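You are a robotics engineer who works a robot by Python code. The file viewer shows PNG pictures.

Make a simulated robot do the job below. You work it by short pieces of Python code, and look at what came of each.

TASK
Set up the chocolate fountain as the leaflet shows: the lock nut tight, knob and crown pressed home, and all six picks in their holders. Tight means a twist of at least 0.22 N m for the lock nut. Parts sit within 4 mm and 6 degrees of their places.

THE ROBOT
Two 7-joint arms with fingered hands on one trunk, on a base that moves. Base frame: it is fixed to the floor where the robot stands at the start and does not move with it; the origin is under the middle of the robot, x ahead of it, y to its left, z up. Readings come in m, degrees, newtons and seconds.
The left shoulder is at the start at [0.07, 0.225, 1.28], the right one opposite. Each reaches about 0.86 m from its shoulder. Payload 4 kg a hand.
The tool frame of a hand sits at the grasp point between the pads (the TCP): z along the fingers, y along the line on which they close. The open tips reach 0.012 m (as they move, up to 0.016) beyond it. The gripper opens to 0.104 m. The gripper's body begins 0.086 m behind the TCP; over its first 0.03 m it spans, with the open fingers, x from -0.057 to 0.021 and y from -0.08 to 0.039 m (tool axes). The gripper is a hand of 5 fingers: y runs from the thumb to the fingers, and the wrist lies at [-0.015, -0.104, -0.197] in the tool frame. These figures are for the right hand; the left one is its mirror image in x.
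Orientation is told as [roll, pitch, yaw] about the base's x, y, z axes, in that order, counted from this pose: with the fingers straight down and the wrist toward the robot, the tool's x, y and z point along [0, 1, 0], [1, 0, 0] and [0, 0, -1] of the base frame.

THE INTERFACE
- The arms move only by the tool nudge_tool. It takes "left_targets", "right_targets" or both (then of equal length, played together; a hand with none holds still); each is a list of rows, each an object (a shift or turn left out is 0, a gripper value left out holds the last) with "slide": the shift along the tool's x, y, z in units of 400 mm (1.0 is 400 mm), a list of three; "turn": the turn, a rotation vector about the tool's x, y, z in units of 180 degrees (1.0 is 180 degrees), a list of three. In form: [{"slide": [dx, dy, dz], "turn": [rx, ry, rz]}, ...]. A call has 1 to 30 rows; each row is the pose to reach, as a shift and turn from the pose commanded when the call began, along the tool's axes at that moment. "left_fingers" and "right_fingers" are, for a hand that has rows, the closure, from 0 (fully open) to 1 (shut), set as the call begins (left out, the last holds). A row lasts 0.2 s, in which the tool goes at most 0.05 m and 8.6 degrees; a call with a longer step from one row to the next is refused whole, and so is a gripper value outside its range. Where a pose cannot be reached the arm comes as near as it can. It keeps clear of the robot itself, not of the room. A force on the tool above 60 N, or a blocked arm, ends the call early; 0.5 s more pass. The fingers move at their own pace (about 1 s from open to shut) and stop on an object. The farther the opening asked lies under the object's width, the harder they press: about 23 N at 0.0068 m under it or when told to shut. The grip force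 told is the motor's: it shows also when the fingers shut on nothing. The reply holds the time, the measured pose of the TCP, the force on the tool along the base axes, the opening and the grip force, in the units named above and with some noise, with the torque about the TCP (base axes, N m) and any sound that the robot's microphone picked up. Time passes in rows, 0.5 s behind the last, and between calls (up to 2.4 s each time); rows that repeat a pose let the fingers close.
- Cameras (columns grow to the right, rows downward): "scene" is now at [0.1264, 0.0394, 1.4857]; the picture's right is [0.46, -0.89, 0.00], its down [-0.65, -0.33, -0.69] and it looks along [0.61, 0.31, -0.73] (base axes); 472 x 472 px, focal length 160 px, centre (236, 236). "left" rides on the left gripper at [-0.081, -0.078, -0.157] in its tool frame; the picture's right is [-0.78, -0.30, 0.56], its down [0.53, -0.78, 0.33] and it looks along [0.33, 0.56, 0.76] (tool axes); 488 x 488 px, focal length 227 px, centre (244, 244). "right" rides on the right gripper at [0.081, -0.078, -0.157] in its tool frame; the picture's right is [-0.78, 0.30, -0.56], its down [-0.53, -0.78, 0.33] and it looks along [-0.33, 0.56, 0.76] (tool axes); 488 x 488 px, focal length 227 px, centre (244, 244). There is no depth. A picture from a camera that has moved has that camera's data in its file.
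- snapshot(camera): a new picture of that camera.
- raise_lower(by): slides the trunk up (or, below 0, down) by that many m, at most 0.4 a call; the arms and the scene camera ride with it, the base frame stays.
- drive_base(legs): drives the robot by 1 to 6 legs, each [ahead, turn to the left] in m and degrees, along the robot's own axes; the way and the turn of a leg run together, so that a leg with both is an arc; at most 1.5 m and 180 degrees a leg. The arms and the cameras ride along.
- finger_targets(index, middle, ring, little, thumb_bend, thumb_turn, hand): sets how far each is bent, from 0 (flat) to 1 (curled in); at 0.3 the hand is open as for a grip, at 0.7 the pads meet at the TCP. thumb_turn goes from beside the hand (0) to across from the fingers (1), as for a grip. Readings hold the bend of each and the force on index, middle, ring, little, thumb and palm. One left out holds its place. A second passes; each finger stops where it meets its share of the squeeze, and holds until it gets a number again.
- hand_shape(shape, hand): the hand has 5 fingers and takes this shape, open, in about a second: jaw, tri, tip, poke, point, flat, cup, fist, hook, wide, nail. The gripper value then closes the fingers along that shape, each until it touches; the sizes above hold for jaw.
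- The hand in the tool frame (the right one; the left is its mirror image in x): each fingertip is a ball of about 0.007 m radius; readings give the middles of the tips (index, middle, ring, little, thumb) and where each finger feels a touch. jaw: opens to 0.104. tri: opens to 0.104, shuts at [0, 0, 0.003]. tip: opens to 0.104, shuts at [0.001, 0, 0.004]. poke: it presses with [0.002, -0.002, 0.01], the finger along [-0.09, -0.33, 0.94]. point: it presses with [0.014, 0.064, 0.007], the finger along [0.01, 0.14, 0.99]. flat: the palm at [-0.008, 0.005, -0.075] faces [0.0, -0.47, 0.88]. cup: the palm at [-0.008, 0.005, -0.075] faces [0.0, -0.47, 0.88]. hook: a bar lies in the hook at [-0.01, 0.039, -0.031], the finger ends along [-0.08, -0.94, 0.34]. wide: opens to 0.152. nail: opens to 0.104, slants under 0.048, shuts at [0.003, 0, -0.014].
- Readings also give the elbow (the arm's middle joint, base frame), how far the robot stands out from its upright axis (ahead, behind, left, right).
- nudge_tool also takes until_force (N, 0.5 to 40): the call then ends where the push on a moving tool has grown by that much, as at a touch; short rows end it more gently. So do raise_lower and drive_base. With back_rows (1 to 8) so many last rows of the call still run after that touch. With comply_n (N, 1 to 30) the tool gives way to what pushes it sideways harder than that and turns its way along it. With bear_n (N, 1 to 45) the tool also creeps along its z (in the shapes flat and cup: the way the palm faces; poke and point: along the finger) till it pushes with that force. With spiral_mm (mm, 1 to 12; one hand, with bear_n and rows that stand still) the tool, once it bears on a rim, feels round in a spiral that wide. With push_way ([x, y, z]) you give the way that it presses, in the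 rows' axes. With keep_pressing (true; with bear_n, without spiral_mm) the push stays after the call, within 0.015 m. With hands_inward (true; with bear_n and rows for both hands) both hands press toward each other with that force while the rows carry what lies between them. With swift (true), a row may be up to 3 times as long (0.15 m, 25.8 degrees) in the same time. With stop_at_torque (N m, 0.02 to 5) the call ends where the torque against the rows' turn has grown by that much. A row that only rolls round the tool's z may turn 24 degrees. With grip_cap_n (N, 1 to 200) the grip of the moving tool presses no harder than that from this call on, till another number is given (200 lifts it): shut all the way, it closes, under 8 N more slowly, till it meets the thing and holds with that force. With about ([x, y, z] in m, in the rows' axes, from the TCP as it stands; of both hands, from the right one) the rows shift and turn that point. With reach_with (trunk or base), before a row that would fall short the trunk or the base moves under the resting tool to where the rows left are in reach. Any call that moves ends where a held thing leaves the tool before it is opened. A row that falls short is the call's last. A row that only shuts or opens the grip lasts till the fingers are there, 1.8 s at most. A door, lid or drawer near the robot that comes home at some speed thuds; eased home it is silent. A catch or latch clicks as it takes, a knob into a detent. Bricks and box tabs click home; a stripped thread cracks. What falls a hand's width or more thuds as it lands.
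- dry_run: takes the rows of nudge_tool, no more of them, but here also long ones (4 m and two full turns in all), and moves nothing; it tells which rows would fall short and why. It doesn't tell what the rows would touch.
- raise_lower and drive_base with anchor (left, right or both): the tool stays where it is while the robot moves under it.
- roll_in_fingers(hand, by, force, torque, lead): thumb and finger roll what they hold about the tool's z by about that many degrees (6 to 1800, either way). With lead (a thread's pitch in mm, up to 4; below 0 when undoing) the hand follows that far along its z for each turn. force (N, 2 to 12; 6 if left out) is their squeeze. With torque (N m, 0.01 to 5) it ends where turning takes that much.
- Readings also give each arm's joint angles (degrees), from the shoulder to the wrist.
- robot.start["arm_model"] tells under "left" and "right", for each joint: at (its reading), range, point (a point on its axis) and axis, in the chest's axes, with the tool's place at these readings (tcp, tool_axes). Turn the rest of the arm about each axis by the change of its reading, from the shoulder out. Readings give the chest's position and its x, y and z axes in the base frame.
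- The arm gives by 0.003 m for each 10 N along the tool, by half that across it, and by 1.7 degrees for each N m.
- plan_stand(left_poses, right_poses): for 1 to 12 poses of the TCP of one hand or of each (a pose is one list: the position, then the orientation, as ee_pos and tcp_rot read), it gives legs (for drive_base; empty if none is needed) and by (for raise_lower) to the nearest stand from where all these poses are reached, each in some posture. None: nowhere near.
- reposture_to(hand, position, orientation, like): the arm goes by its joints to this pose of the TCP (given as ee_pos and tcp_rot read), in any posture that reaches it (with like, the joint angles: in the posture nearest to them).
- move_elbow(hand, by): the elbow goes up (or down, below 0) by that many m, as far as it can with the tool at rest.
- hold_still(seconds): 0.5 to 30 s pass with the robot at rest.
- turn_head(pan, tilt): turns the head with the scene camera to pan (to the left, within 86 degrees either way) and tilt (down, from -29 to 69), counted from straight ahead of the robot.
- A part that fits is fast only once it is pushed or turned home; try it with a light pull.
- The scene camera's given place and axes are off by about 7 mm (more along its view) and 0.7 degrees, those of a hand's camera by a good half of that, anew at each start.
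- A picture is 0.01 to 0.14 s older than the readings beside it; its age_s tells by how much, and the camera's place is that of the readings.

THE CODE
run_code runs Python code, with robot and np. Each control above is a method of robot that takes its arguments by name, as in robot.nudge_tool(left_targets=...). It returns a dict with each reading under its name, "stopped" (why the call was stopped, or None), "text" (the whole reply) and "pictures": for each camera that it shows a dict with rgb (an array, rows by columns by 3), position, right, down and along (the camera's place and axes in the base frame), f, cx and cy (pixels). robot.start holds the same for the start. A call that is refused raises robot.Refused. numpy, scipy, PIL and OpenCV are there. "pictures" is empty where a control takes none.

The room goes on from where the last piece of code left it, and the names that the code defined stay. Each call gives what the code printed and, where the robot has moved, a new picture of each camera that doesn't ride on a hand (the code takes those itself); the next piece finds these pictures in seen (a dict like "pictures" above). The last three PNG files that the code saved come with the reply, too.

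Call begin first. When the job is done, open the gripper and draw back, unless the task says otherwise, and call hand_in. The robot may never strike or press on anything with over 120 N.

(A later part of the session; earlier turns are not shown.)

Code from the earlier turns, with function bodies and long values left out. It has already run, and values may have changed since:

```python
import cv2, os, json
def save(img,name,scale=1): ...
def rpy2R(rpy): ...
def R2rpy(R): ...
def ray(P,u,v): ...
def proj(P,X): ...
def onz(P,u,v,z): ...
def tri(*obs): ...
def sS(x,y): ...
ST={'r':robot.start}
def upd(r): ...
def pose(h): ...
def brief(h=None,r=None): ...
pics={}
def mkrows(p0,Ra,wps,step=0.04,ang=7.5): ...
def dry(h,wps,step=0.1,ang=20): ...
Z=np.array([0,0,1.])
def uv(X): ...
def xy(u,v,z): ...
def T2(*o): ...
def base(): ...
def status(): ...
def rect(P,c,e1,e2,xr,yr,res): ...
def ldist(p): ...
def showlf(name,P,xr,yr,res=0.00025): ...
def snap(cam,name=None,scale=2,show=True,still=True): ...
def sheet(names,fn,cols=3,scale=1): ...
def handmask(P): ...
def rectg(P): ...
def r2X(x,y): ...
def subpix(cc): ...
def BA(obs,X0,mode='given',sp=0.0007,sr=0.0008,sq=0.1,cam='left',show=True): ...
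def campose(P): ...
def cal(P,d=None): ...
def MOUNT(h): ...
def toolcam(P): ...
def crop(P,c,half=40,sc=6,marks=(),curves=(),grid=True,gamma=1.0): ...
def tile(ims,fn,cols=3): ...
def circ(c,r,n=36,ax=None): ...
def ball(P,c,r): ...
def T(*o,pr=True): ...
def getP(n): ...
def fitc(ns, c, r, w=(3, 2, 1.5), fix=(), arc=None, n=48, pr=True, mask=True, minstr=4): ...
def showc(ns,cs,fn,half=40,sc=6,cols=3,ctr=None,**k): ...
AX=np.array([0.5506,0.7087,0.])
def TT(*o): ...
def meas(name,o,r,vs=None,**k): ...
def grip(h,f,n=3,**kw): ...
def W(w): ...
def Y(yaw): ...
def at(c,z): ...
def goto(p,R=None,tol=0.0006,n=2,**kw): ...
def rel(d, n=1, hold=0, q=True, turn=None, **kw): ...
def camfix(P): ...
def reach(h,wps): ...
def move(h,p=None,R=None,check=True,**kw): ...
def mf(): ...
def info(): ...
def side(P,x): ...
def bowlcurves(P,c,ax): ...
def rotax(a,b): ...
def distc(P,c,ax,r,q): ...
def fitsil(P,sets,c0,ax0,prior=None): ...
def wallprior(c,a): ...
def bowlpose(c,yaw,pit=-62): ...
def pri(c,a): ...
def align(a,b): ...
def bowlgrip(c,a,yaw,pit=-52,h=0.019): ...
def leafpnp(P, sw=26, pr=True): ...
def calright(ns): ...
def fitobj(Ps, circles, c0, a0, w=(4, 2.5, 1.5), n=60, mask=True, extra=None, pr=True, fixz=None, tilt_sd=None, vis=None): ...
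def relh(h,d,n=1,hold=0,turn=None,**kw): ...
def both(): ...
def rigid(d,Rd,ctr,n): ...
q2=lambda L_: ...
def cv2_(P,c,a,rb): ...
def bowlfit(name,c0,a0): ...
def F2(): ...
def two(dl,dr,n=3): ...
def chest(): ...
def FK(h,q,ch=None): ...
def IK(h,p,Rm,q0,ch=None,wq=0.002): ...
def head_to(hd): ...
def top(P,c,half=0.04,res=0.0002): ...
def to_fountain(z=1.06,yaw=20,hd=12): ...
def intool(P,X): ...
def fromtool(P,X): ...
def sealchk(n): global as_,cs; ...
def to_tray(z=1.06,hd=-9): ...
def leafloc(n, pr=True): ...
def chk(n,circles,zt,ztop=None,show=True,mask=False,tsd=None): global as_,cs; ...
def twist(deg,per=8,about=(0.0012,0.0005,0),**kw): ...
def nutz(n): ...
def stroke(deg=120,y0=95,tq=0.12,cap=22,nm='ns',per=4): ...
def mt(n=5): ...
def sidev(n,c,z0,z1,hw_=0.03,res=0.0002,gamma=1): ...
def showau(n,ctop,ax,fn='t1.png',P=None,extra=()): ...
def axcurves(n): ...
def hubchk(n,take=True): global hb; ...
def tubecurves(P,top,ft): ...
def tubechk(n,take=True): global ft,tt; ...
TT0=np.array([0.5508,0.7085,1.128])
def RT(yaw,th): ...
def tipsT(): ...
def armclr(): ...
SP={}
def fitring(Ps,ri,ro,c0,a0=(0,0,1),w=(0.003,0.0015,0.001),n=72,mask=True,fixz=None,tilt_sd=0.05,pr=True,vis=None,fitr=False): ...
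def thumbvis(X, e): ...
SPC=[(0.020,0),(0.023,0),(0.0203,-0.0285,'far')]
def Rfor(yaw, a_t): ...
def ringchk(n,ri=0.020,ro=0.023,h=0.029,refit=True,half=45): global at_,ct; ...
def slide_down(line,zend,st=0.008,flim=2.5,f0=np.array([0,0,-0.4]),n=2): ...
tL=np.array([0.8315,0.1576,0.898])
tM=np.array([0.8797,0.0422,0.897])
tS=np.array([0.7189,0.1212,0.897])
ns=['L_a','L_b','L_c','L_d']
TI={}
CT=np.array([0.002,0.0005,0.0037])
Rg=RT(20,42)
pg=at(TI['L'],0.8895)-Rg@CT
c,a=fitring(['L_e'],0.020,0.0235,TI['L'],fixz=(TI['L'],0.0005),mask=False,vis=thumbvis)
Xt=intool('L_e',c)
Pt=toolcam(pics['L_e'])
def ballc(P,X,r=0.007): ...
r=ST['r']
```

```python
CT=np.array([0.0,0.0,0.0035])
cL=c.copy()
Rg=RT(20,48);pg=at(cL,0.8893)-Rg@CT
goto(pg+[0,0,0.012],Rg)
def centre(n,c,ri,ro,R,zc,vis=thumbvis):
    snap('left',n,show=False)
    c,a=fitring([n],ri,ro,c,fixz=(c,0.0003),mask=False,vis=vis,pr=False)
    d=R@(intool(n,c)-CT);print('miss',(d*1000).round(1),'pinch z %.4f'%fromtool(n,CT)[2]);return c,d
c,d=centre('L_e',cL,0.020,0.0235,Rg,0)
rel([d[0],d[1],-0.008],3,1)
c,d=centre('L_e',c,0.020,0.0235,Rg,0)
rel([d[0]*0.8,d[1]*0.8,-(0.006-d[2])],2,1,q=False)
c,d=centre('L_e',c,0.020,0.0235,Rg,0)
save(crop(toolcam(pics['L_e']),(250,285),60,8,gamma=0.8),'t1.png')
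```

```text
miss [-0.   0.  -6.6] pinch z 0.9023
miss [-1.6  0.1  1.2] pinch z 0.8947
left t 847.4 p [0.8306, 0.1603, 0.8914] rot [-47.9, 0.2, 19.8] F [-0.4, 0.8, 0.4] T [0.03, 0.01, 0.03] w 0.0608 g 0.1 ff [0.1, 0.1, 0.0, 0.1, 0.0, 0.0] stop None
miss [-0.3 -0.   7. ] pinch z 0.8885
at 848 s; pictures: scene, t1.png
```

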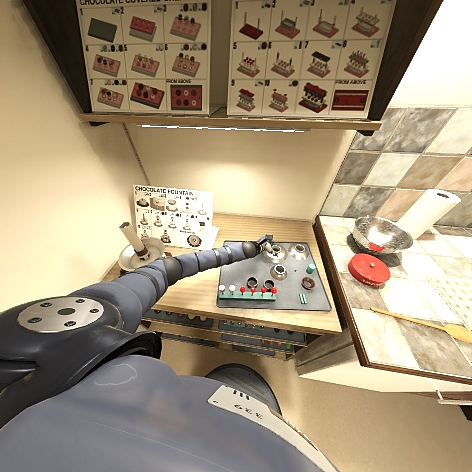

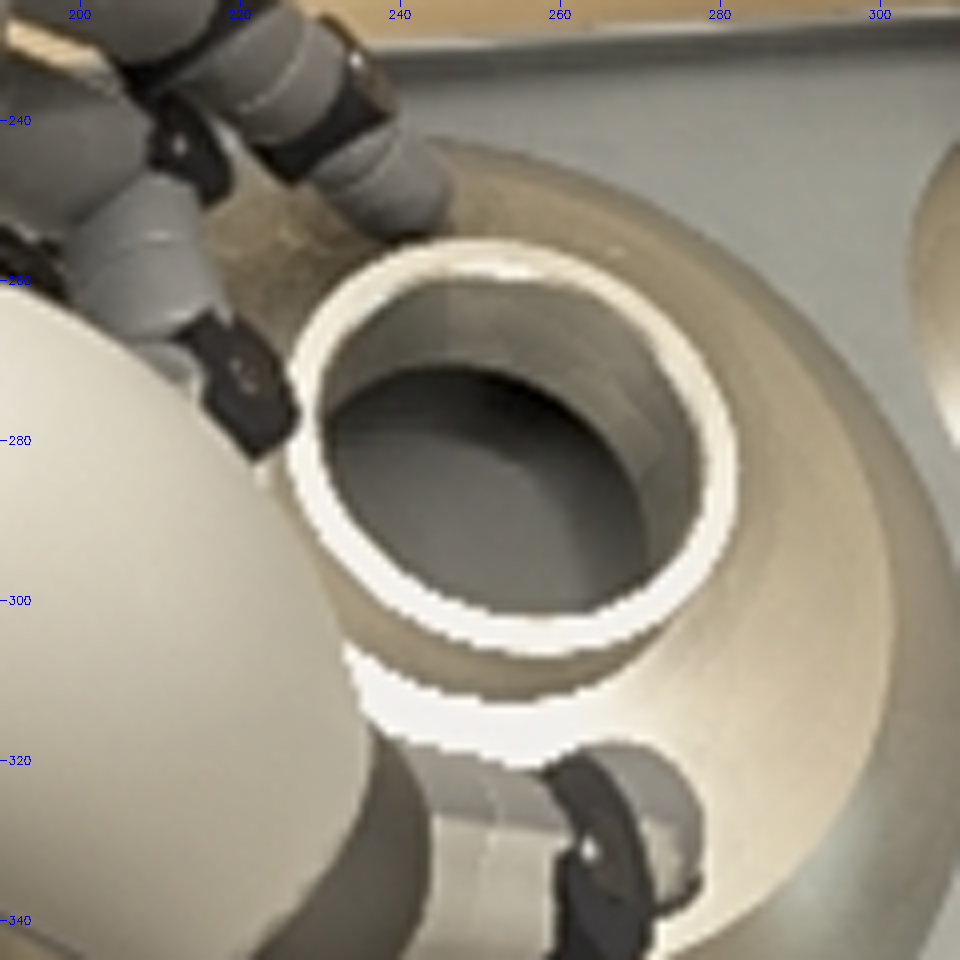

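```python
grip('left',W(0.036),6,grip_cap_n=12);brief('left');print(ST['r']['left_fingertips'])
snap('left','L_f',show=False)
up_t=pics['L_f']['tR'].T@Z;c0=intool('L_f',c)
def skirtvis(X,e):
    poly=np.array([[150,200],[236,220],[252,242],[254,256],[236,262],[230,284],[240,312],[262,303],[276,305],[282,330],[272,350],[225,365],[150,400]],np.float32)
    return np.array([cv2.pointPolygonTest(poly,(float(a),float(b)),False)<0 for a,b in e])
def tierfit(n,c0,a0,rs,show=True,fz=0.0003):
    Pt=toolcam(pics[n])
    c1,a1=fitring([Pt],0.020,0.0236,c0,a0,fixz=(c0,fz),mask=False,vis=thumbvis,tilt_sd=1,pr=False)
    # skirt rim, with the collar's centre held
    b,_=fitobj([Pt],[(rs,0)],c1-0.031*a0,a0,w=(6,4,2.5,1.5),mask=False,vis=skirtvis,tilt_sd=5)
    print('top',c1,'a ring',a1,'rim',b,'a rim',_,'a line',(c1-b)/np.linalg.norm(c1-b),np.linalg.norm(c1-b))
    return c1,b,_,crop(Pt,(250,290),90,5,curves=[proj(Pt,circ(c1,0.0236,36,a1)),proj(Pt,circ(b,rs,72,_))],gamma=0.8)
cr,rL=fitc(['L_a','L_b','L_c','L_d'],at(TI['L'],0.864),0.066,w=(4,2,1.5))
c1,b1,a1,im0=tierfit('L_f',c0,up_t,rL)
rel([0,0,0.006],3,1,q=False);rel([0,0,0.02],4,1,q=False)
snap('left','L_g',show=False)
c2,b2,a2,im1=tierfit('L_g',c0,up_t,rL);print(up_t)
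tile([im0,im1],'t1.png',2)
```

```text
left t 849.9 p [0.8303, 0.1605, 0.8919] rot [-47.9, 0.2, 19.8] F [-0.3, 0.7, 1.8] T [0.03, -0.04, 0.02] w 0.0418 g 11.6 ff [11.6, 0.0, 0.0, 0.1, 11.5, 0.0] stop None
[[-0.0009, 0.0284, 0.004], [0.009, -0.0035, -0.0582], [0.0245, -0.0064, -0.0656], [0.0368, -0.0064, -0.0703], [-0.0002, -0.028, 0.0028]]
c [0.8314 0.1576 0.8647] uv [ 0.8462 -0.0113] r 0.0634 n 128 med 0.25
c [ 0.0188 -0.0002  0.0194] a [-0.7414  0.0061 -0.671 ] n 34 med 0.01
top [-0.0045 -0.0002 -0.0008] a ring [-0.7436  0.0064 -0.6686] rim [ 0.0188 -0.0002  0.0194] a rim [-0.7414  0.0061 -0.671 ] a line [-0.7566 -0.0011 -0.6538] 0.030807290879826414
left t 851.3 p [0.8295, 0.1599, 0.8989] rot [-47.9, 0.3, 19.8] F [-0.4, 0.6, -0.5] T [-0.01, 0.0, 0.0] w 0.0417 g 12.2 ff [10.6, 0.1, 0.0, 0.0, 10.8, 0.0] stop None
left t 852.5 p [0.8299, 0.1605, 0.9189] rot [-47.9, 0.3, 19.8] F [0.4, -0.5, -1.5] T [-0.01, 0.02, 0.06] w 0.0417 g 12.4 ff [10.5, 0.0, 0.0, 0.0, 10.8, 0.0] stop None
c [0.0197 0.     0.0204] a [-0.7473 -0.0087 -0.6644] n 31 med 0.03
top [-0.0045 -0.     -0.0007] a ring [-0.7493 -0.0021 -0.6623] rim [0.0197 0.     0.0204] a rim [-0.7473 -0.0087 -0.6644] a line [-0.7532 -0.0006 -0.6578] 0.032094661818919054
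[-0.742  -0.0035 -0.6704]
at 853 s; pictures: scene, t1.png
```

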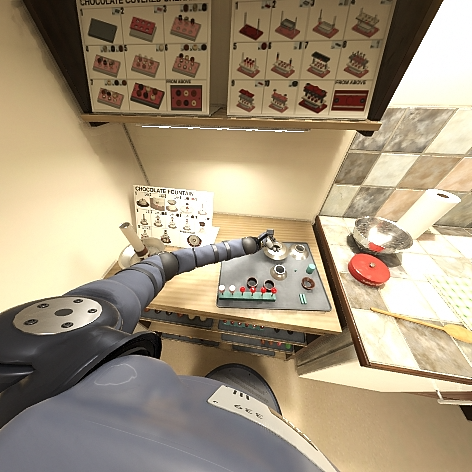

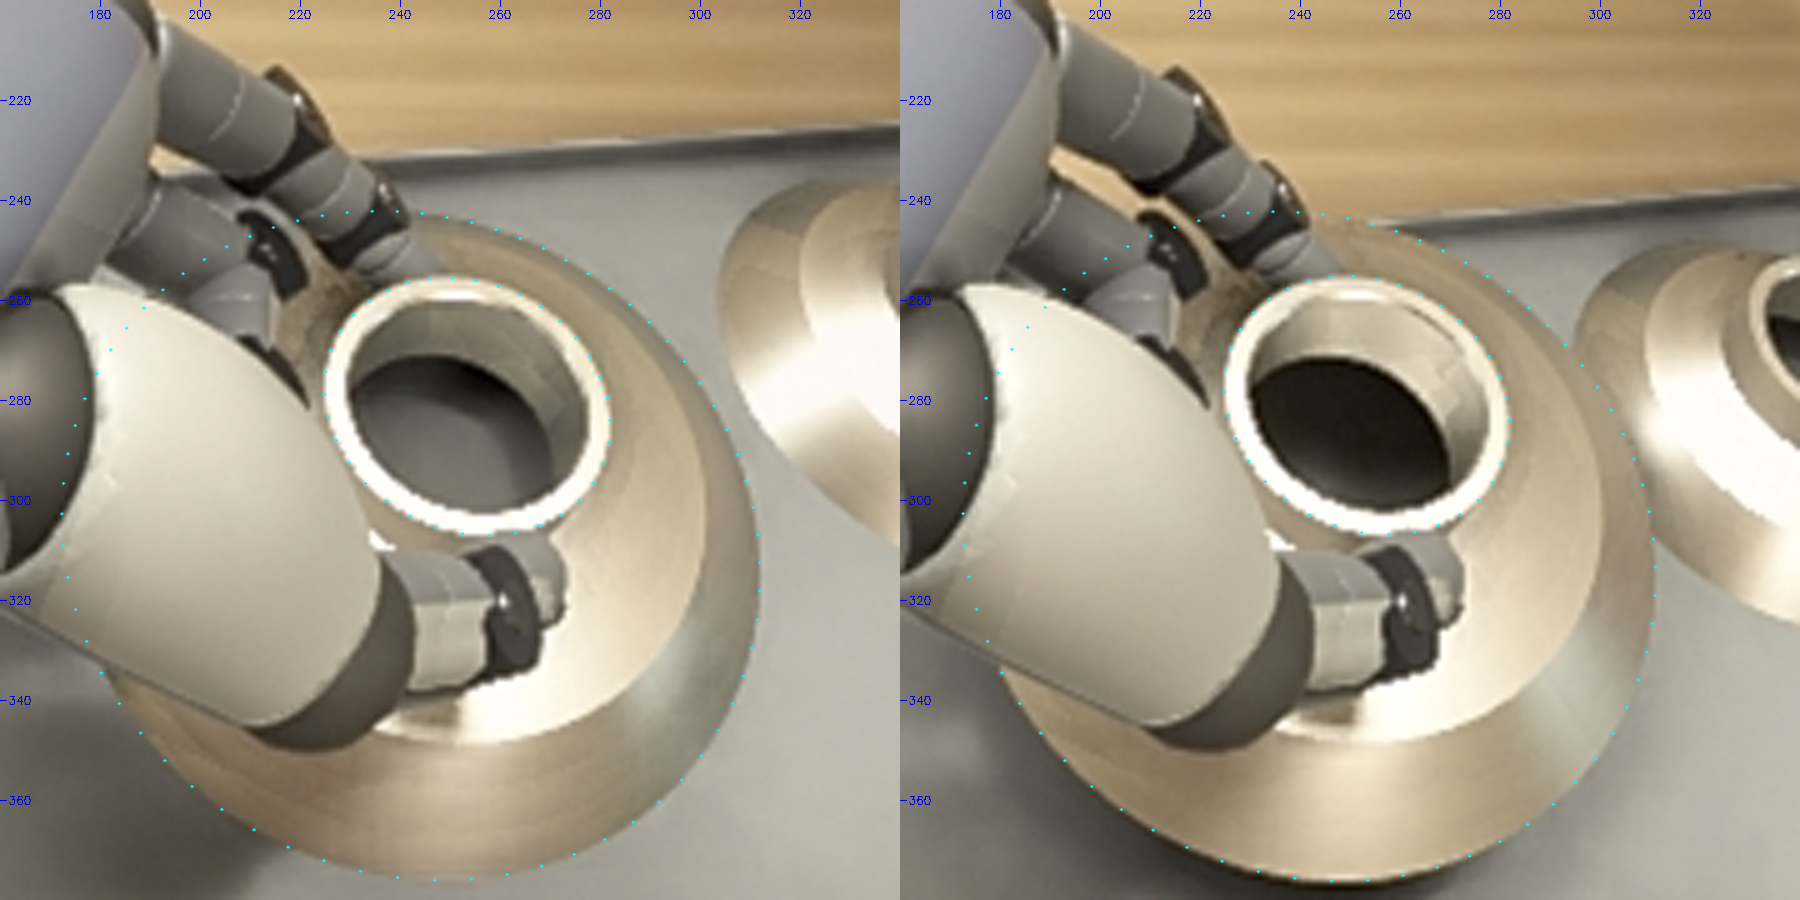

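```python
ct=c2.copy();at_=(up_t+a2)/np.linalg.norm(up_t+a2)
def carry(zf=1.19,yaw=33):
    move('left',at(pose('left')[0],1.02),q=True,step=0.015)
    move('left',xy(0.74,0.0,1.10),Rfor(5,at_),q=True,step=0.02)
    head_to(12);print(armclr())
    move('left',xy(0.72,0.22,zf),Rfor(20,at_),q=True,step=0.02)
    Rf=Rfor(yaw,at_)
    goto(at(TT0,zf)-Rf@ct,Rf,step=0.02);status()
carry(1.19)
for z in (1.15,1.08,1.01):
    q,e=IK('left',at(AX,z),pose('left')[1],ST['r']['left_joint angles']);pts=FK('left',q)[2];print('   ',q.round(),round(e,2),uv(pts[3]),uv(pts[5]))
snap('left','L_h');leafloc('L_h')
c2,b2,a2,im1=tierfit('L_h',ct,at_,rL);save(im1,'t1.png')
```

```text
0.20797047267480462
base uv [0.1695 0.1168] head 11.8 chest z 1.3123 stop None
  left uv [0.6831 0.586  1.1861] rot [-48.4, 0.5, 32.9] elbow [0.2181 0.6726 1.3344] q [56.1, 97.4, -61.0, 96.1, 130.2, -35.4, 17.5]
  right uv [ 0.4461 -0.3348  1.2397] rot [-0.5, -0.2, -0.9] elbow [ 0.0307 -0.3468  1.4067] q [69.3, 136.4, -51.8, 137.4, 103.2, -59.5, 23.1]
    [ 55.  97. -66.  96. 136. -30.  10.] 0.0 [0.2233 0.6713 1.3318] [0.5271 0.6936 1.2706]
    [ 52.  93. -74.  93. 150. -23.  -8.] 0.0 [0.2399 0.6722 1.3172] [0.5271 0.6935 1.2006]
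    [ 12.  87. -41.  88. 164. -21. -27.] 0.0 [0.2582 0.6705 1.2845] [0.5271 0.6935 1.1306]
leaf 18 [ 0.59 -0.3  -0.01]
c [0.0248 0.0013 0.0304] a [-0.6999  0.006  -0.7142] n 31 med 0.22
top [-0.0051  0.0001 -0.0004] a ring [-0.764   0.0036 -0.6452] rim [0.0248 0.0013 0.0304] a rim [-0.6999  0.006  -0.7142] a line [-0.6963 -0.03   -0.7172] 0.04296679268359706
at 866 s; pictures: scene, L_h.png, t1.png
```

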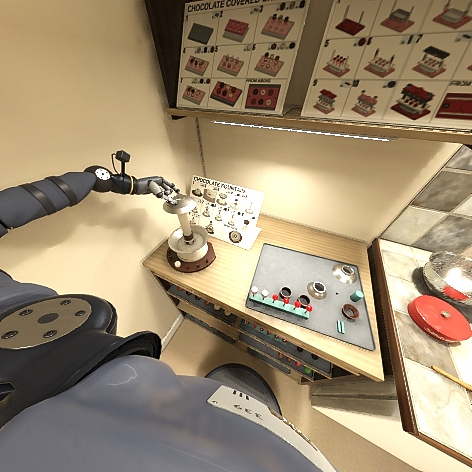

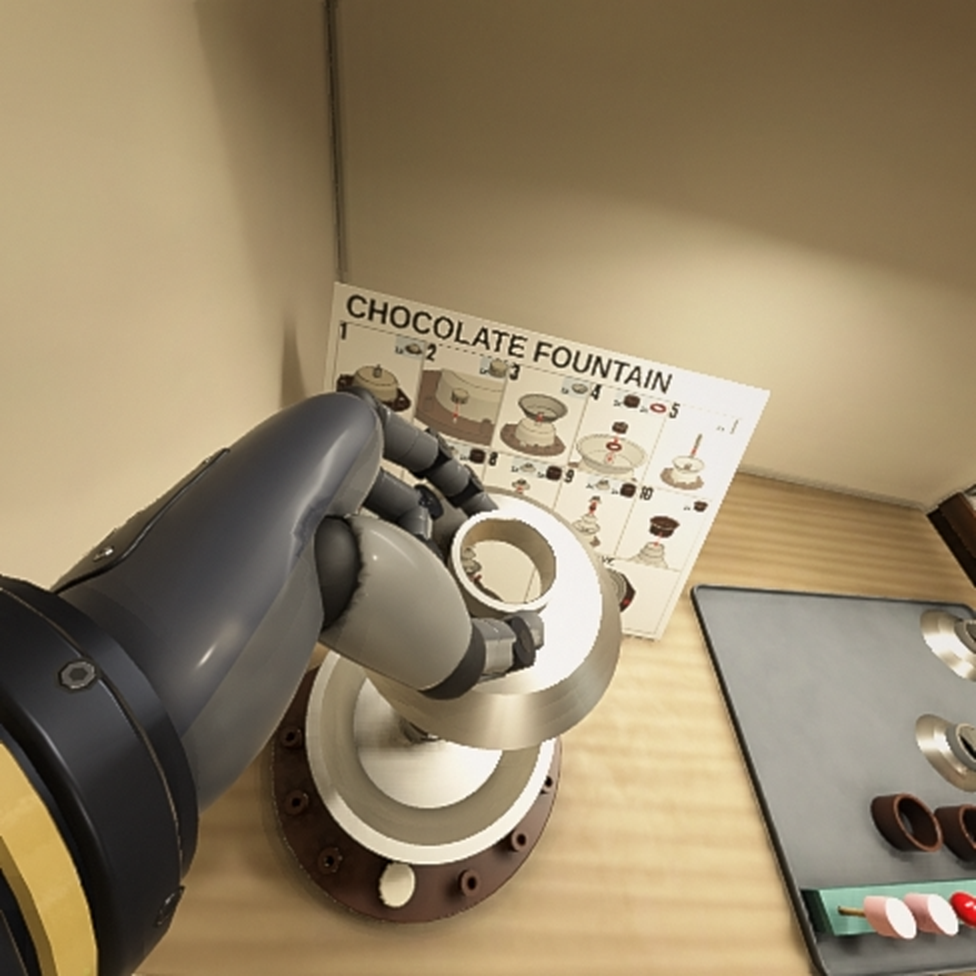

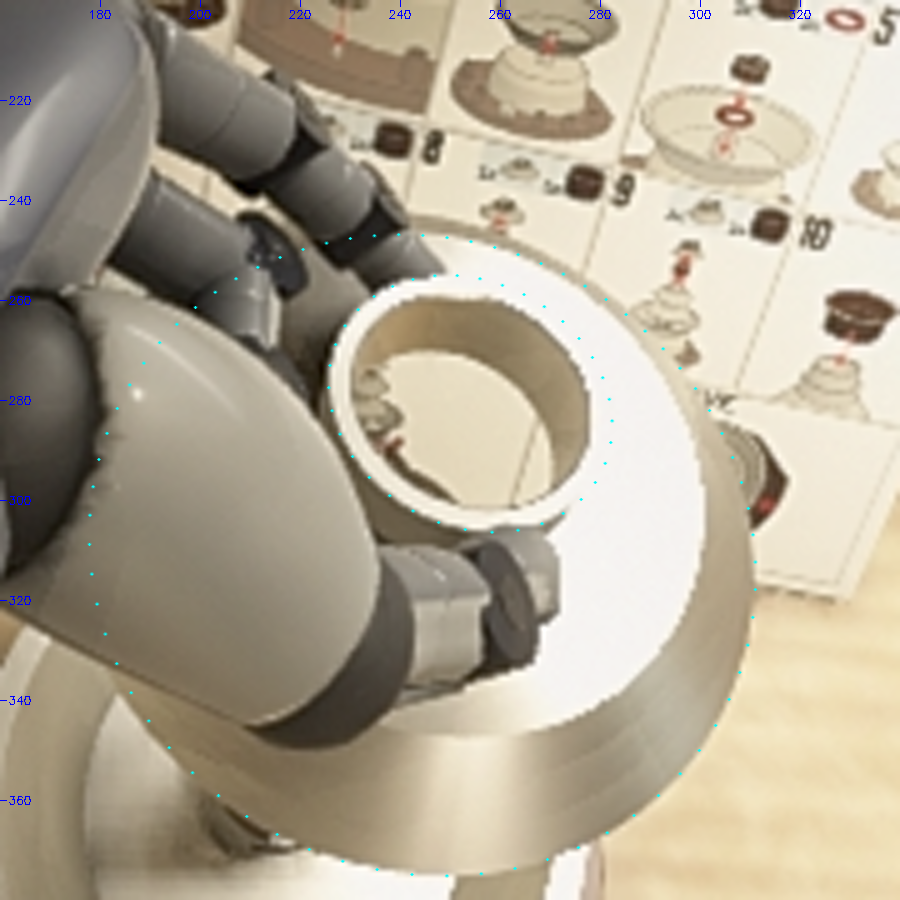

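```python
print(reach('left',[(at(pose('left')[0],1.005),pose('left')[1])]))
Xt,Xb,im0=ringchk('L_i',0.020,0.0236,0.016)
rel(np.r_[(TT0-Xb)[:2],1.140-Xb[2]],6,1,q=False)
Xt,Xb,im0=ringchk('L_i',0.020,0.0236,0.016)
rel(np.r_[(TT0-Xb)[:2]*0.7,1.132-Xb[2]],3,1,q=False)
Xt,Xb,im=ringchk('L_i',0.020,0.0236,0.016);tile([im0,im],'t1.png',2)
```

```text
(True, 'every row is in reach')
top in tool [-0.005   0.0003 -0.0001] top-tube [ 3.4 -1.1 62. ] bottom-tube [ 3.5 -1.1 46. ] zbot 1.1740
left t 867.9 p [0.5492, 0.7098, 1.1515] rot [-48.2, 0.2, 33.0] F [1.2, 0.5, -1.5] T [-0.02, 0.0, 0.0] w 0.0408 g 11.9 ff [10.6, 0.1, 0.0, 0.1, 10.4, 0.1] stop None
top in tool [-0.005   0.0004  0.    ] top-tube [ 1.4 -0.2 27.8] bottom-tube [ 1.5 -0.2 11.8] zbot 1.1398
left t 869.5 p [0.547, 0.7118, 1.1435] rot [-48.2, 0.2, 33.2] F [0.2, -0.1, 0.4] T [0.01, 0.0, -0.01] w 0.0408 g 12.2 ff [10.7, 0.0, 0.0, 0.0, 10.3, 0.0] stop None
top in tool [-0.0055  0.0008  0.0007] top-tube [ 0.1  0.4 19.9] bottom-tube [0.1 0.4 3.9] zbot 1.1319
at 870 s; pictures: scene, t1.png
```

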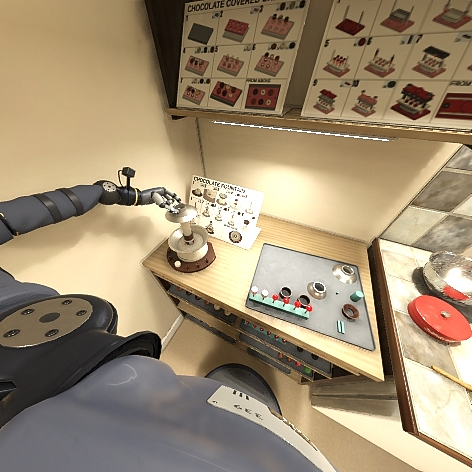

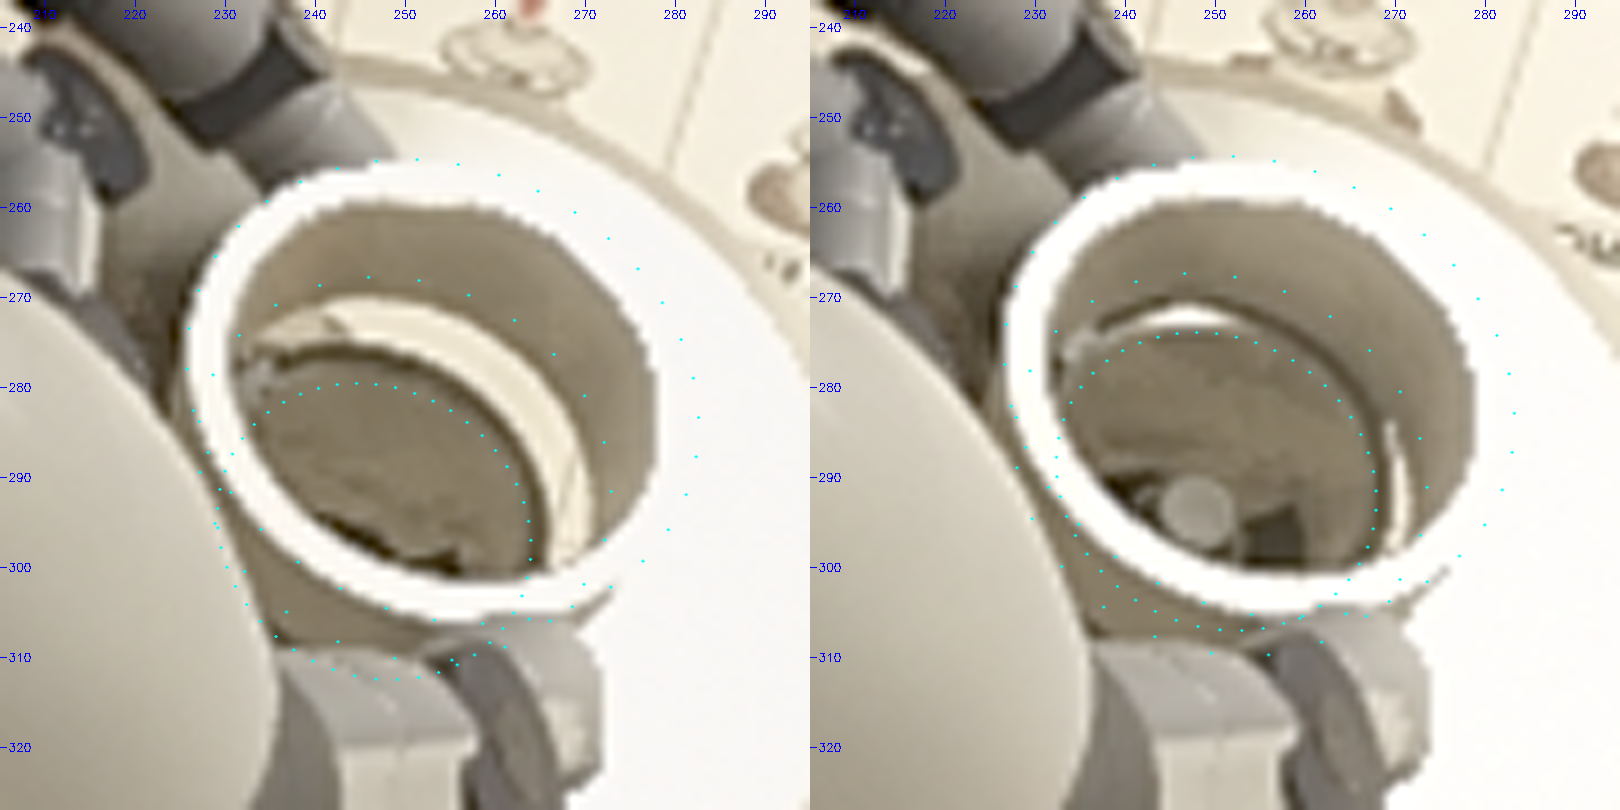

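```python
f0=mf();print(f0)
for i in range(5):
    rel([0,0,-0.0025],1,2);f=np.array(ST['r']['left_mean force']);print(pose('left')[0],f,ST['r']['left_width'])
    if f[2]-f0[2]>1.8: break
Xt,Xb,im=ringchk('L_i',0.020,0.0236,0.020);save(im,'t1.png')
```

```text
[ 0.12  0.18 -1.06]
[0.5482 0.7134 1.1418] [-0.07  0.16 -1.07] 0.0406
[0.547  0.7134 1.1384] [-0.25 -0.12 -0.99] 0.0406
[0.5476 0.7145 1.1363] [ 0.1  -0.7  -0.63] 0.0406
[0.5473 0.7135 1.1335] [ 0.22  0.19 -1.08] 0.0406
[0.5471 0.713  1.1314] [ 0.03 -0.34 -1.29] 0.0406
top in tool [-0.0049  0.0004  0.0001] top-tube [-0.9  1.4  7. ] bottom-tube [ -0.8   1.4 -13. ] zbot 1.1150
at 875 s; pictures: scene, t1.png
```

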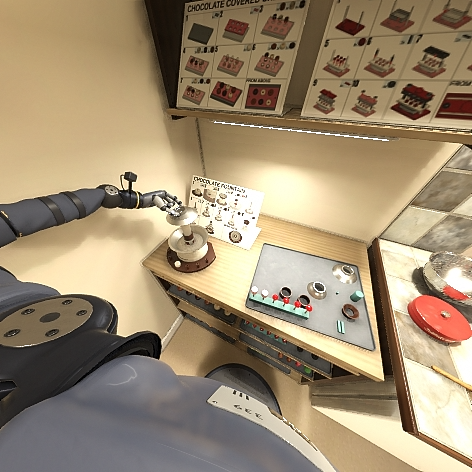

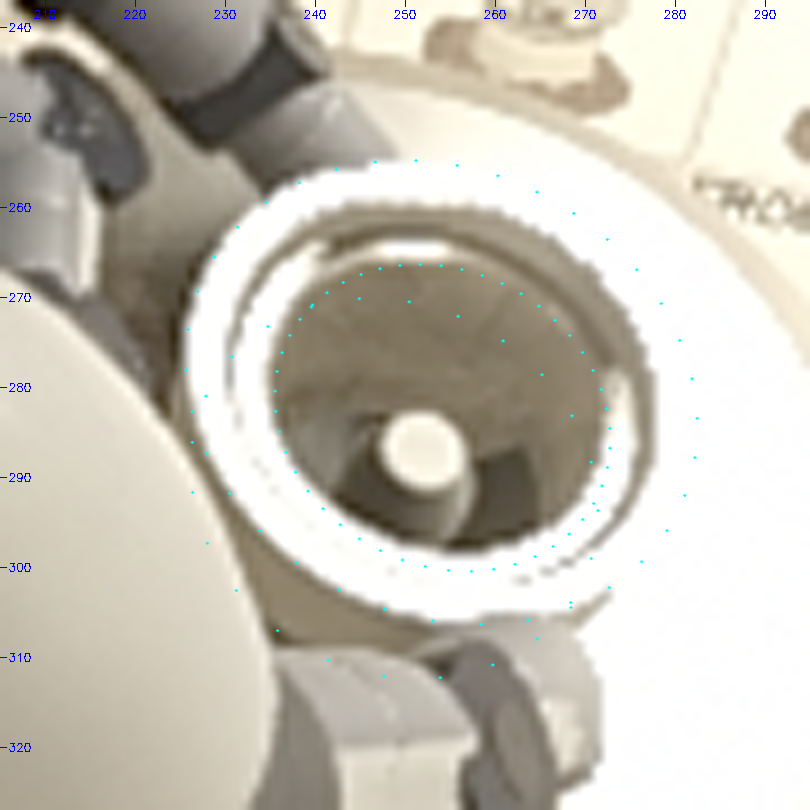

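```python
line=np.array([0.5476,0.7124])
def seat(thr=0.6,n=10,st=0.0012):
    for i in range(n):
        rel([0,0,-st],1,1);f=mf();print(pose('left')[0],f)
        if f[2]>thr: return True
if slide_down(line,1.021,st=0.008,f0=np.array([0,0,-1.0])): seat()
status()
Xt,Xb,im=ringchk('L_i',0.020,0.0236,0.020,refit=False);save(pics['L_i']['rgb'],'t1.png',2)
```

```text
[0.5477 0.7118 1.1237] [ 0.26 -0.06 -0.91] [11.0, 0.1, 0.0, 0.0, 10.5, 0.0] 
[0.5493 0.713  1.1151] [ 0.1   0.13 -1.3 ] [10.6, 0.0, 0.0, 0.0, 10.6, 0.1] 
[0.5472 0.7138 1.1063] [ 0.19 -0.03 -1.37] [10.7, 0.0, 0.0, 0.1, 10.6, 0.1] 
[0.5483 0.7115 1.0984] [-0.27  0.02 -1.06] [10.3, 0.0, 0.1, 0.0, 10.0, 0.0] 
[0.5478 0.7133 1.0906] [-0.22 -0.36 -1.04] [10.4, 0.0, 0.1, 0.1, 9.8, 0.1] 
[0.5471 0.7121 1.0829] [ 0.14 -0.42 -0.8 ] [10.8, 0.0, 0.0, 0.1, 10.4, 0.0] 
[0.547  0.7118 1.0752] [ 0.2   0.02 -0.37] [10.9, 0.1, 0.0, 0.0, 10.5, 0.1] 
[0.5486 0.7131 1.0667] [-0.02 -0.07 -0.75] [10.7, 0.1, 0.0, 0.0, 10.6, 0.0] 
[0.5456 0.7127 1.0582] [ 0.34  0.05 -1.26] [10.9, 0.0, 0.1, 0.0, 10.3, 0.1] 
[0.5475 0.7139 1.0511] [-0.09  0.06 -1.12] [10.6, 0.0, 0.1, 0.0, 10.6, 0.1] 
[0.5491 0.7114 1.0434] [-0.04  0.51 -0.88] [10.7, 0.0, 0.0, 0.1, 10.5, 0.1] 
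[0.5466 0.711  1.0351] [ 0.36  0.13 -0.76] [10.7, 0.1, 0.0, 0.1, 10.7, 0.1] 
[0.5466 0.7118 1.0301] [ 1.1  0.  -0.8] [10.4, 0.1, 0.1, 0.0, 10.2, 0.0] 
[0.5471 0.7127 1.0229] [-0.14  0.03 -0.96] [10.3, 0.0, 0.0, 0.0, 10.1, 0.0] 
[0.547  0.7123 1.0212] [ 0.08 -0.18 -1.05] [10.4, 0.0, 0.0, 0.0, 10.1, 0.0] 
[0.549  0.7127 1.0186] [-0.2  -0.29 -0.78]
[0.5489 0.7131 1.019 ] [-0.3  -0.29 -1.22]
[0.5478 0.7125 1.0172] [ 0.18  0.3  -0.5 ]
[0.5476 0.712  1.0155] [-0.45  0.53  0.11]
[0.5475 0.7122 1.0152] [-0.68  0.49  1.82]
base uv [0.1695 0.1168] head 11.8 chest z 1.309 stop None
  left uv [0.6785 0.5887 1.0152] rot [-47.7, 0.6, 33.2] elbow [0.253  0.671  1.2939] q [37.3, 88.7, -67.2, 88.2, 165.2, -20.7, -26.2]
  right uv [ 0.4456 -0.3351  1.2397] rot [-0.5, -0.3, -0.9] elbow [ 0.0297 -0.346   1.4056] q [68.9, 136.6, -51.2, 137.2, 103.8, -59.5, 22.9]
top in tool [-0.0049  0.0004  0.0001] top-tube [  -0.1    1.4 -108.6] bottom-tube [  -0.2    1.5 -128.6] zbot 0.9994
at 895 s; pictures: scene, t1.png
```

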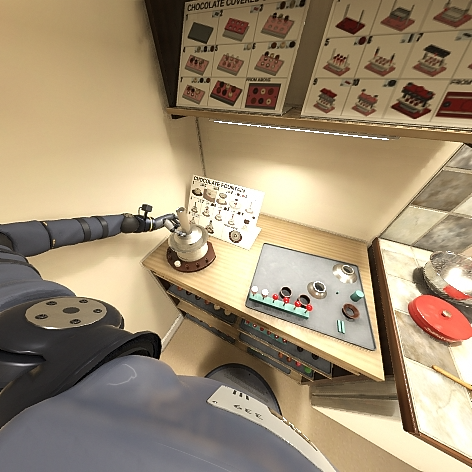

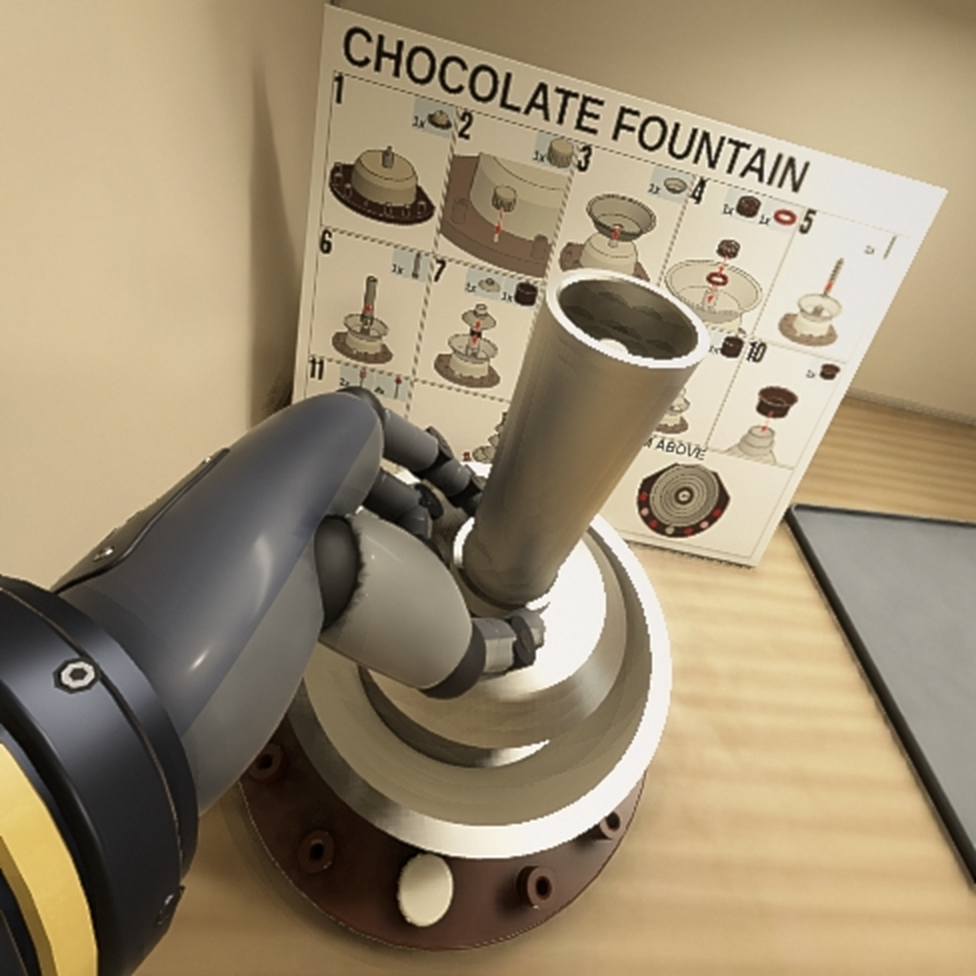

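```python
def letgo(w=0.060,back=0.006,ztop=1.185):
    grip('left',W(0.052),3);brief('left')
    grip('left',W(w),3)
    Rm=pose('left')[1];eh=-Rm[:,2].copy();eh[2]=0;eh/=max(np.linalg.norm(eh),0.3)
    rel(eh*back+[0,0,0.008],3,1,q=False)
    dz=ztop-pose('left')[0][2]
    rel([0,0,dz],max(2,int(dz/0.012)),1,q=False)
letgo()
move('left',xy(0.68,0.46,1.19),RT(30,40),q=True,step=0.03)
snap('left','L_j',show=False);leafloc('L_j')
move('left',xy(0.68,0.25,1.17),RT(10,40),q=True,step=0.03)
save(pics['L_j']['rgb'],'t1.png',2)
print(armclr())
```

```text
left t 896.7 p [0.5478, 0.7114, 1.0148] rot [-47.7, 0.7, 33.1] F [0.2, 0.0, -0.7] T [-0.02, -0.01, 0.0] w 0.052 g 0.1 ff [0.1, 0.1, 0.0, 0.0, 0.0, 0.0] stop None
left t 898.9 p [0.5452, 0.7176, 1.0229] rot [-47.7, 0.7, 33.0] F [0.1, 0.6, 0.2] T [-0.02, 0.03, -0.02] w 0.0597 g 0.2 ff [0.0, 0.0, 0.0, 0.0, 0.1, 0.0] stop None
left t 902.0 p [0.5444, 0.718, 1.1834] rot [-47.7, 0.7, 33.2] F [-0.3, 0.8, 0.5] T [-0.01, 0.02, -0.03] w 0.0597 g 0.0 ff [0.1, 0.1, 0.0, 0.1, 0.0, 0.0] stop None
leaf 16 [-0.01  0.11 -0.08]
0.2240547282010468
at 906 s; pictures: scene, t1.png
```

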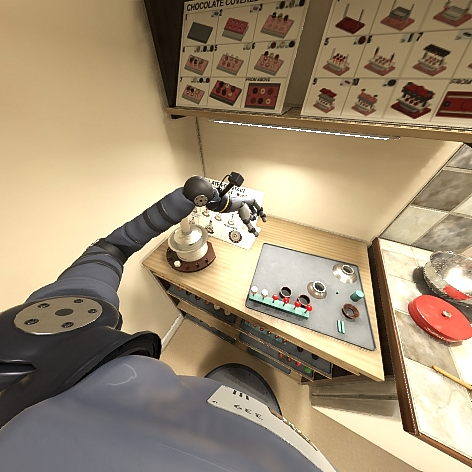

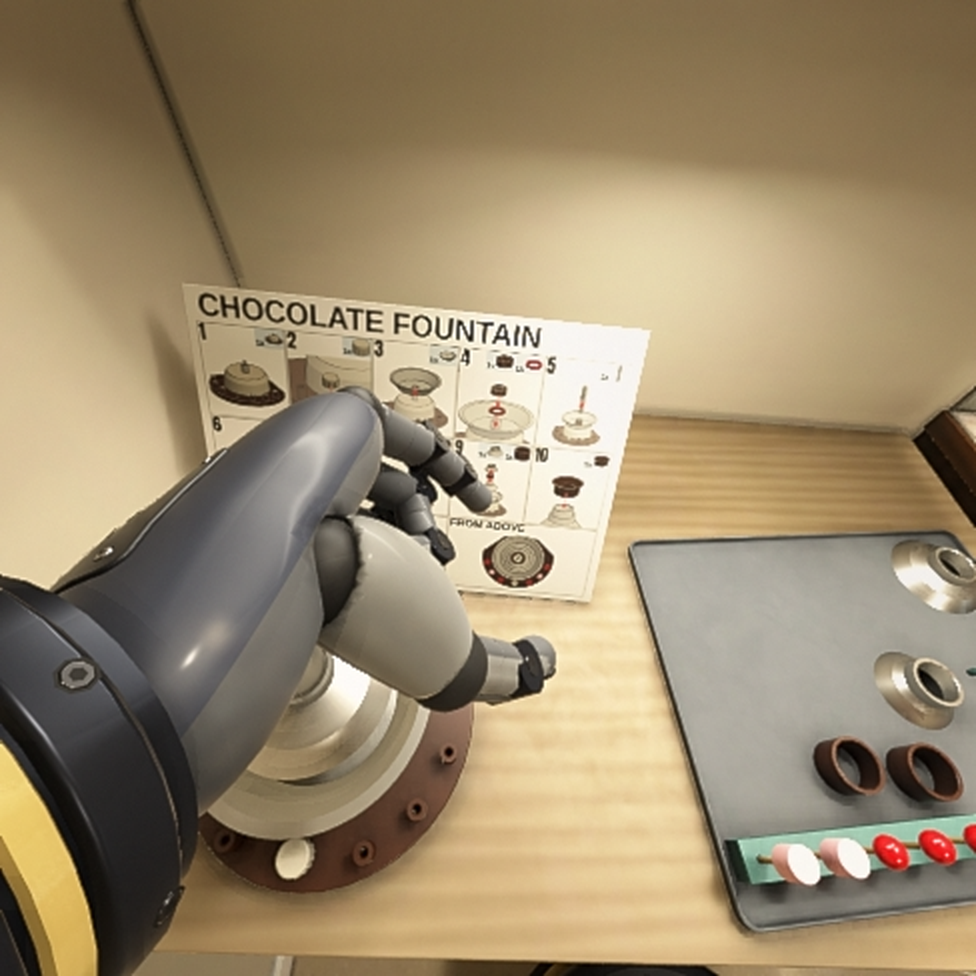

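```python
upd(robot.hand_shape(shape='tri',hand='left'));grip('left',W(0.060),3)
CT=np.array([0.002,0.0005,0.0035])
s2=at(SP['2'][0],0.8935)
Rg=RT(-22,40);pg=at(s2,0.8815)-Rg@CT
move('left',pg+[0.02,0.01,0.13],Rg,q=True,step=0.03);print(armclr())
goto(pg+[0,0,0.07],Rg);status();print(armclr())
snap('left','s_n')
```

```text
0.24282489441088978
base uv [0.1695 0.1168] head 11.8 chest z 1.3105 stop None
  left uv [0.6524 0.0958 0.9557] rot [-40.3, 0.1, -22.0] elbow [0.42   0.4844 1.0699] q [34.8, 27.9, -50.5, 95.0, 71.8, -52.0, 18.6]
  right uv [ 0.4459 -0.3354  1.239 ] rot [-0.5, -0.3, -0.9] elbow [ 0.0297 -0.346   1.4056] q [68.9, 136.6, -51.2, 137.2, 103.8, -59.5, 22.9]
0.2627729361493735
at 913 s; pictures: scene, s_n.png
```

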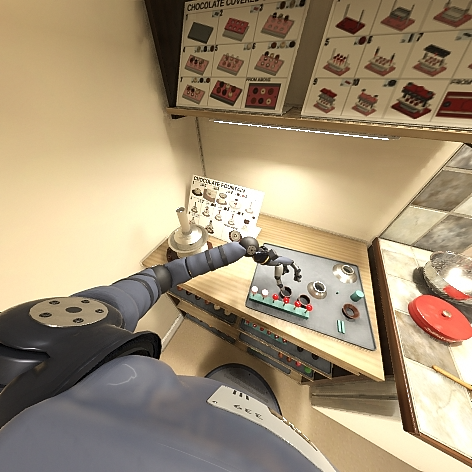

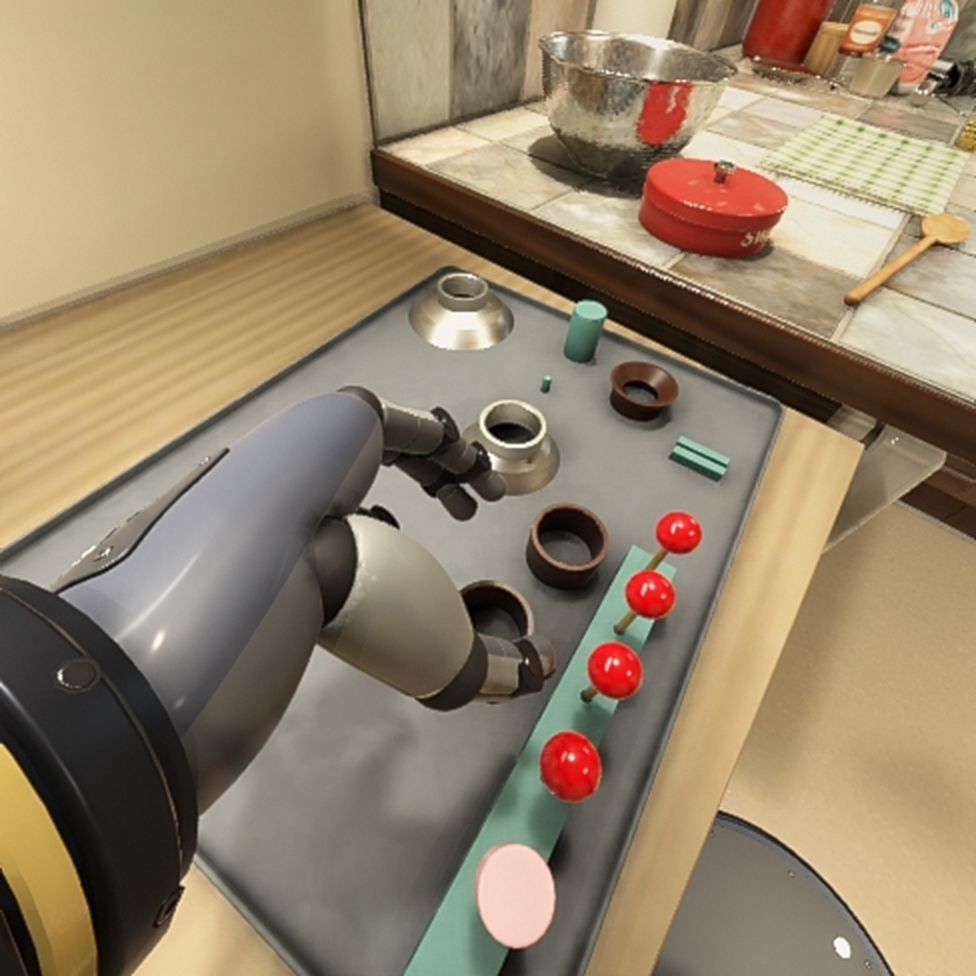

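```python
upd(robot.move_elbow(hand='left',by=0.1));print(ST['r']['left_elbow'],armclr())
r=move('left',pg+[0,0,0.018],Rg,step=0.005,until_force=2.5)
c,d=centre('s_n',s2,0.020,0.023,Rg,0)
rel([d[0],d[1],-0.010],3,1,q=False)
c,d=centre('s_n',c,0.020,0.023,Rg,0)
rel([d[0]*0.8,d[1]*0.8,-(0.0115-d[2])],3,1,q=False)
c,d=centre('s_n',c,0.020,0.023,Rg,0)
save(pics['s_n']['rgb'],'t1.png',2)
```

```text
[0.3618, 0.6039, 1.1694] 0.20846913495781982
left t 916.6 p [0.6158, 0.225, 0.9055] rot [-40.0, 0.2, -22.0] F [0.5, 0.2, -0.5] T [0.0, 0.03, 0.0] w 0.0593 g 0.2 ff [0.1, 0.0, 0.1, 0.0, 0.0, 0.0] stop None
miss [ 1.7  0.5 -6.8] pinch z 0.9004
left t 918.2 p [0.6195, 0.2262, 0.8937] rot [-40.0, 0.2, -22.0] F [0.8, 0.2, -0.4] T [-0.03, -0.01, -0.04] w 0.0593 g 0.0 ff [0.0, 0.0, 0.1, 0.0, 0.0, 0.0] stop None
miss [-1.4  0.6  3.8] pinch z 0.8896
left t 919.5 p [0.6191, 0.2274, 0.8858] rot [-40.0, 0.2, -22.0] F [-0.1, 0.0, 0.0] T [0.02, -0.01, 0.02] w 0.0593 g 0.1 ff [0.1, 0.1, 0.0, 0.0, 0.0, 0.1] stop None
miss [-0.1 -1.3 11.3] pinch z 0.8823
at 920 s; pictures: scene, t1.png
```

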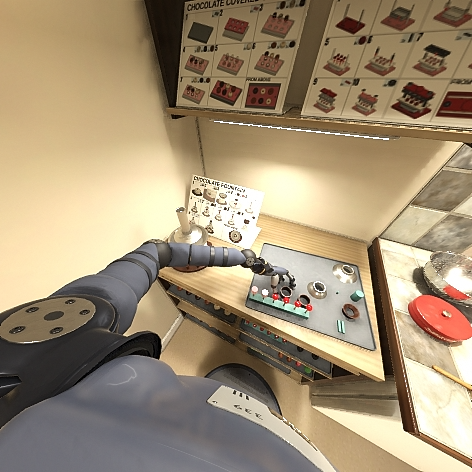

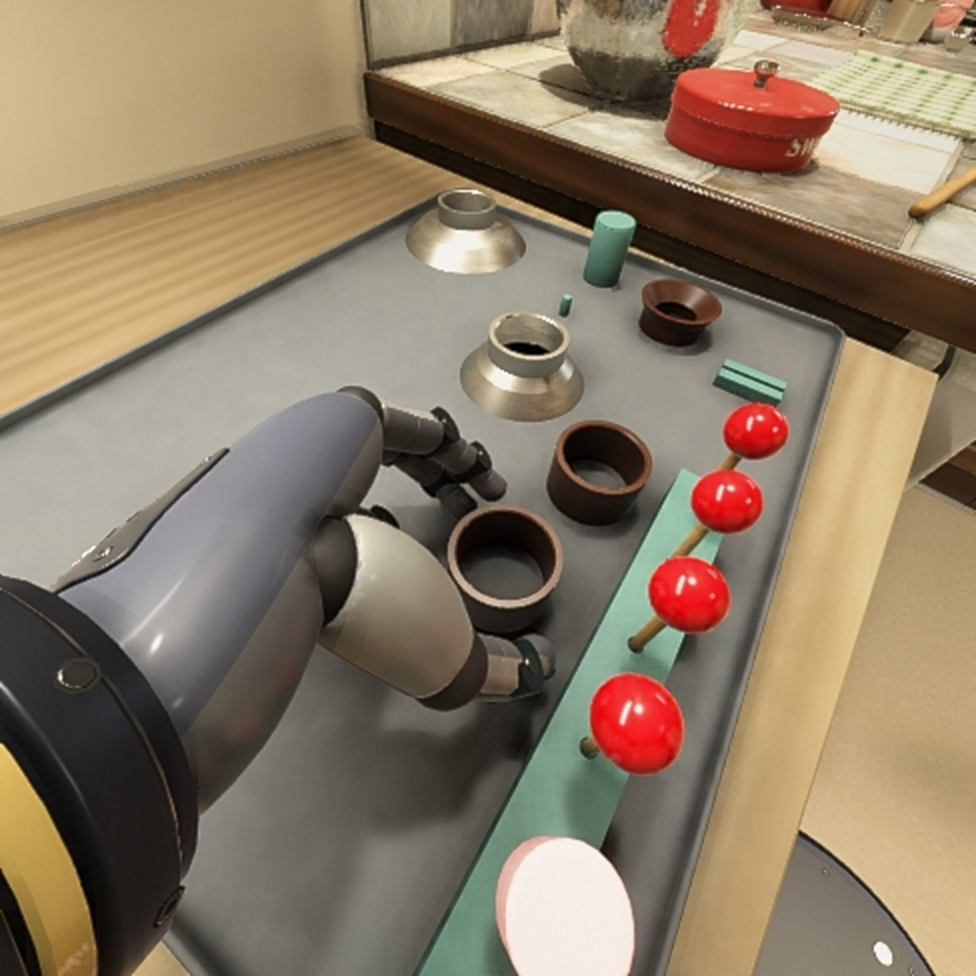

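```python
rel([0,-0.001,0],1,1)
grip('left',W(0.036),6,grip_cap_n=8);brief('left')
up_t=pose('left')[1].T@Z
rel([0,0,0.02],4,0);rel([0.004,0,0.08],8,1,q=False)
snap('left','s_o',show=False);Pt=toolcam(pics['s_o'])
ct,at_=fitring([Pt],0.020,0.023,np.array([-0.0038,0.0005,-0.0055]),up_t,fixz=(np.array([-0.0038,0.0005,-0.0055]),0.0005),mask=False,vis=thumbvis,tilt_sd=3)
ct,at_=fitobj([Pt],SPC,ct,at_,w=(2,1.5,1.2),mask=False,vis=thumbvis,tilt_sd=5)
print('theta',np.degrees(np.arctan2(-at_[0],-at_[2])),'side',np.degrees(at_[1]))
save(crop(Pt,(250,280),45,9,curves=[proj(Pt,circ(ct,0.023,36,at_)),proj(Pt,circ(ct-at_*0.0285,0.0203,36,at_))],gamma=0.6),'t1.png')
```

```text
left t 922.5 p [0.6181, 0.227, 0.8865] rot [-40.0, 0.2, -22.0] F [-0.3, 0.3, -0.3] T [0.0, 0.03, 0.02] w 0.041 g 7.6 ff [3.4, 3.7, 0.0, 0.0, 7.2, 0.1] stop None
left t 925.7 p [0.6243, 0.2262, 0.9872] rot [-39.8, 0.1, -21.8] F [0.0, -0.2, -0.6] T [0.02, -0.01, 0.0] w 0.041 g 8.3 ff [3.4, 3.7, 0.0, 0.1, 7.0, 0.1] stop None
c [-0.0047 -0.0017 -0.0054] a [-0.6127 -0.0384 -0.7894] rm 0.0215 n 71 med 0.12
c [-0.0049 -0.0018 -0.0059] a [-0.6107 -0.0333 -0.7912] n 139 med 0.17
theta 37.66201704439065 side -1.9105548499762766
at 926 s; pictures: scene, t1.png
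```

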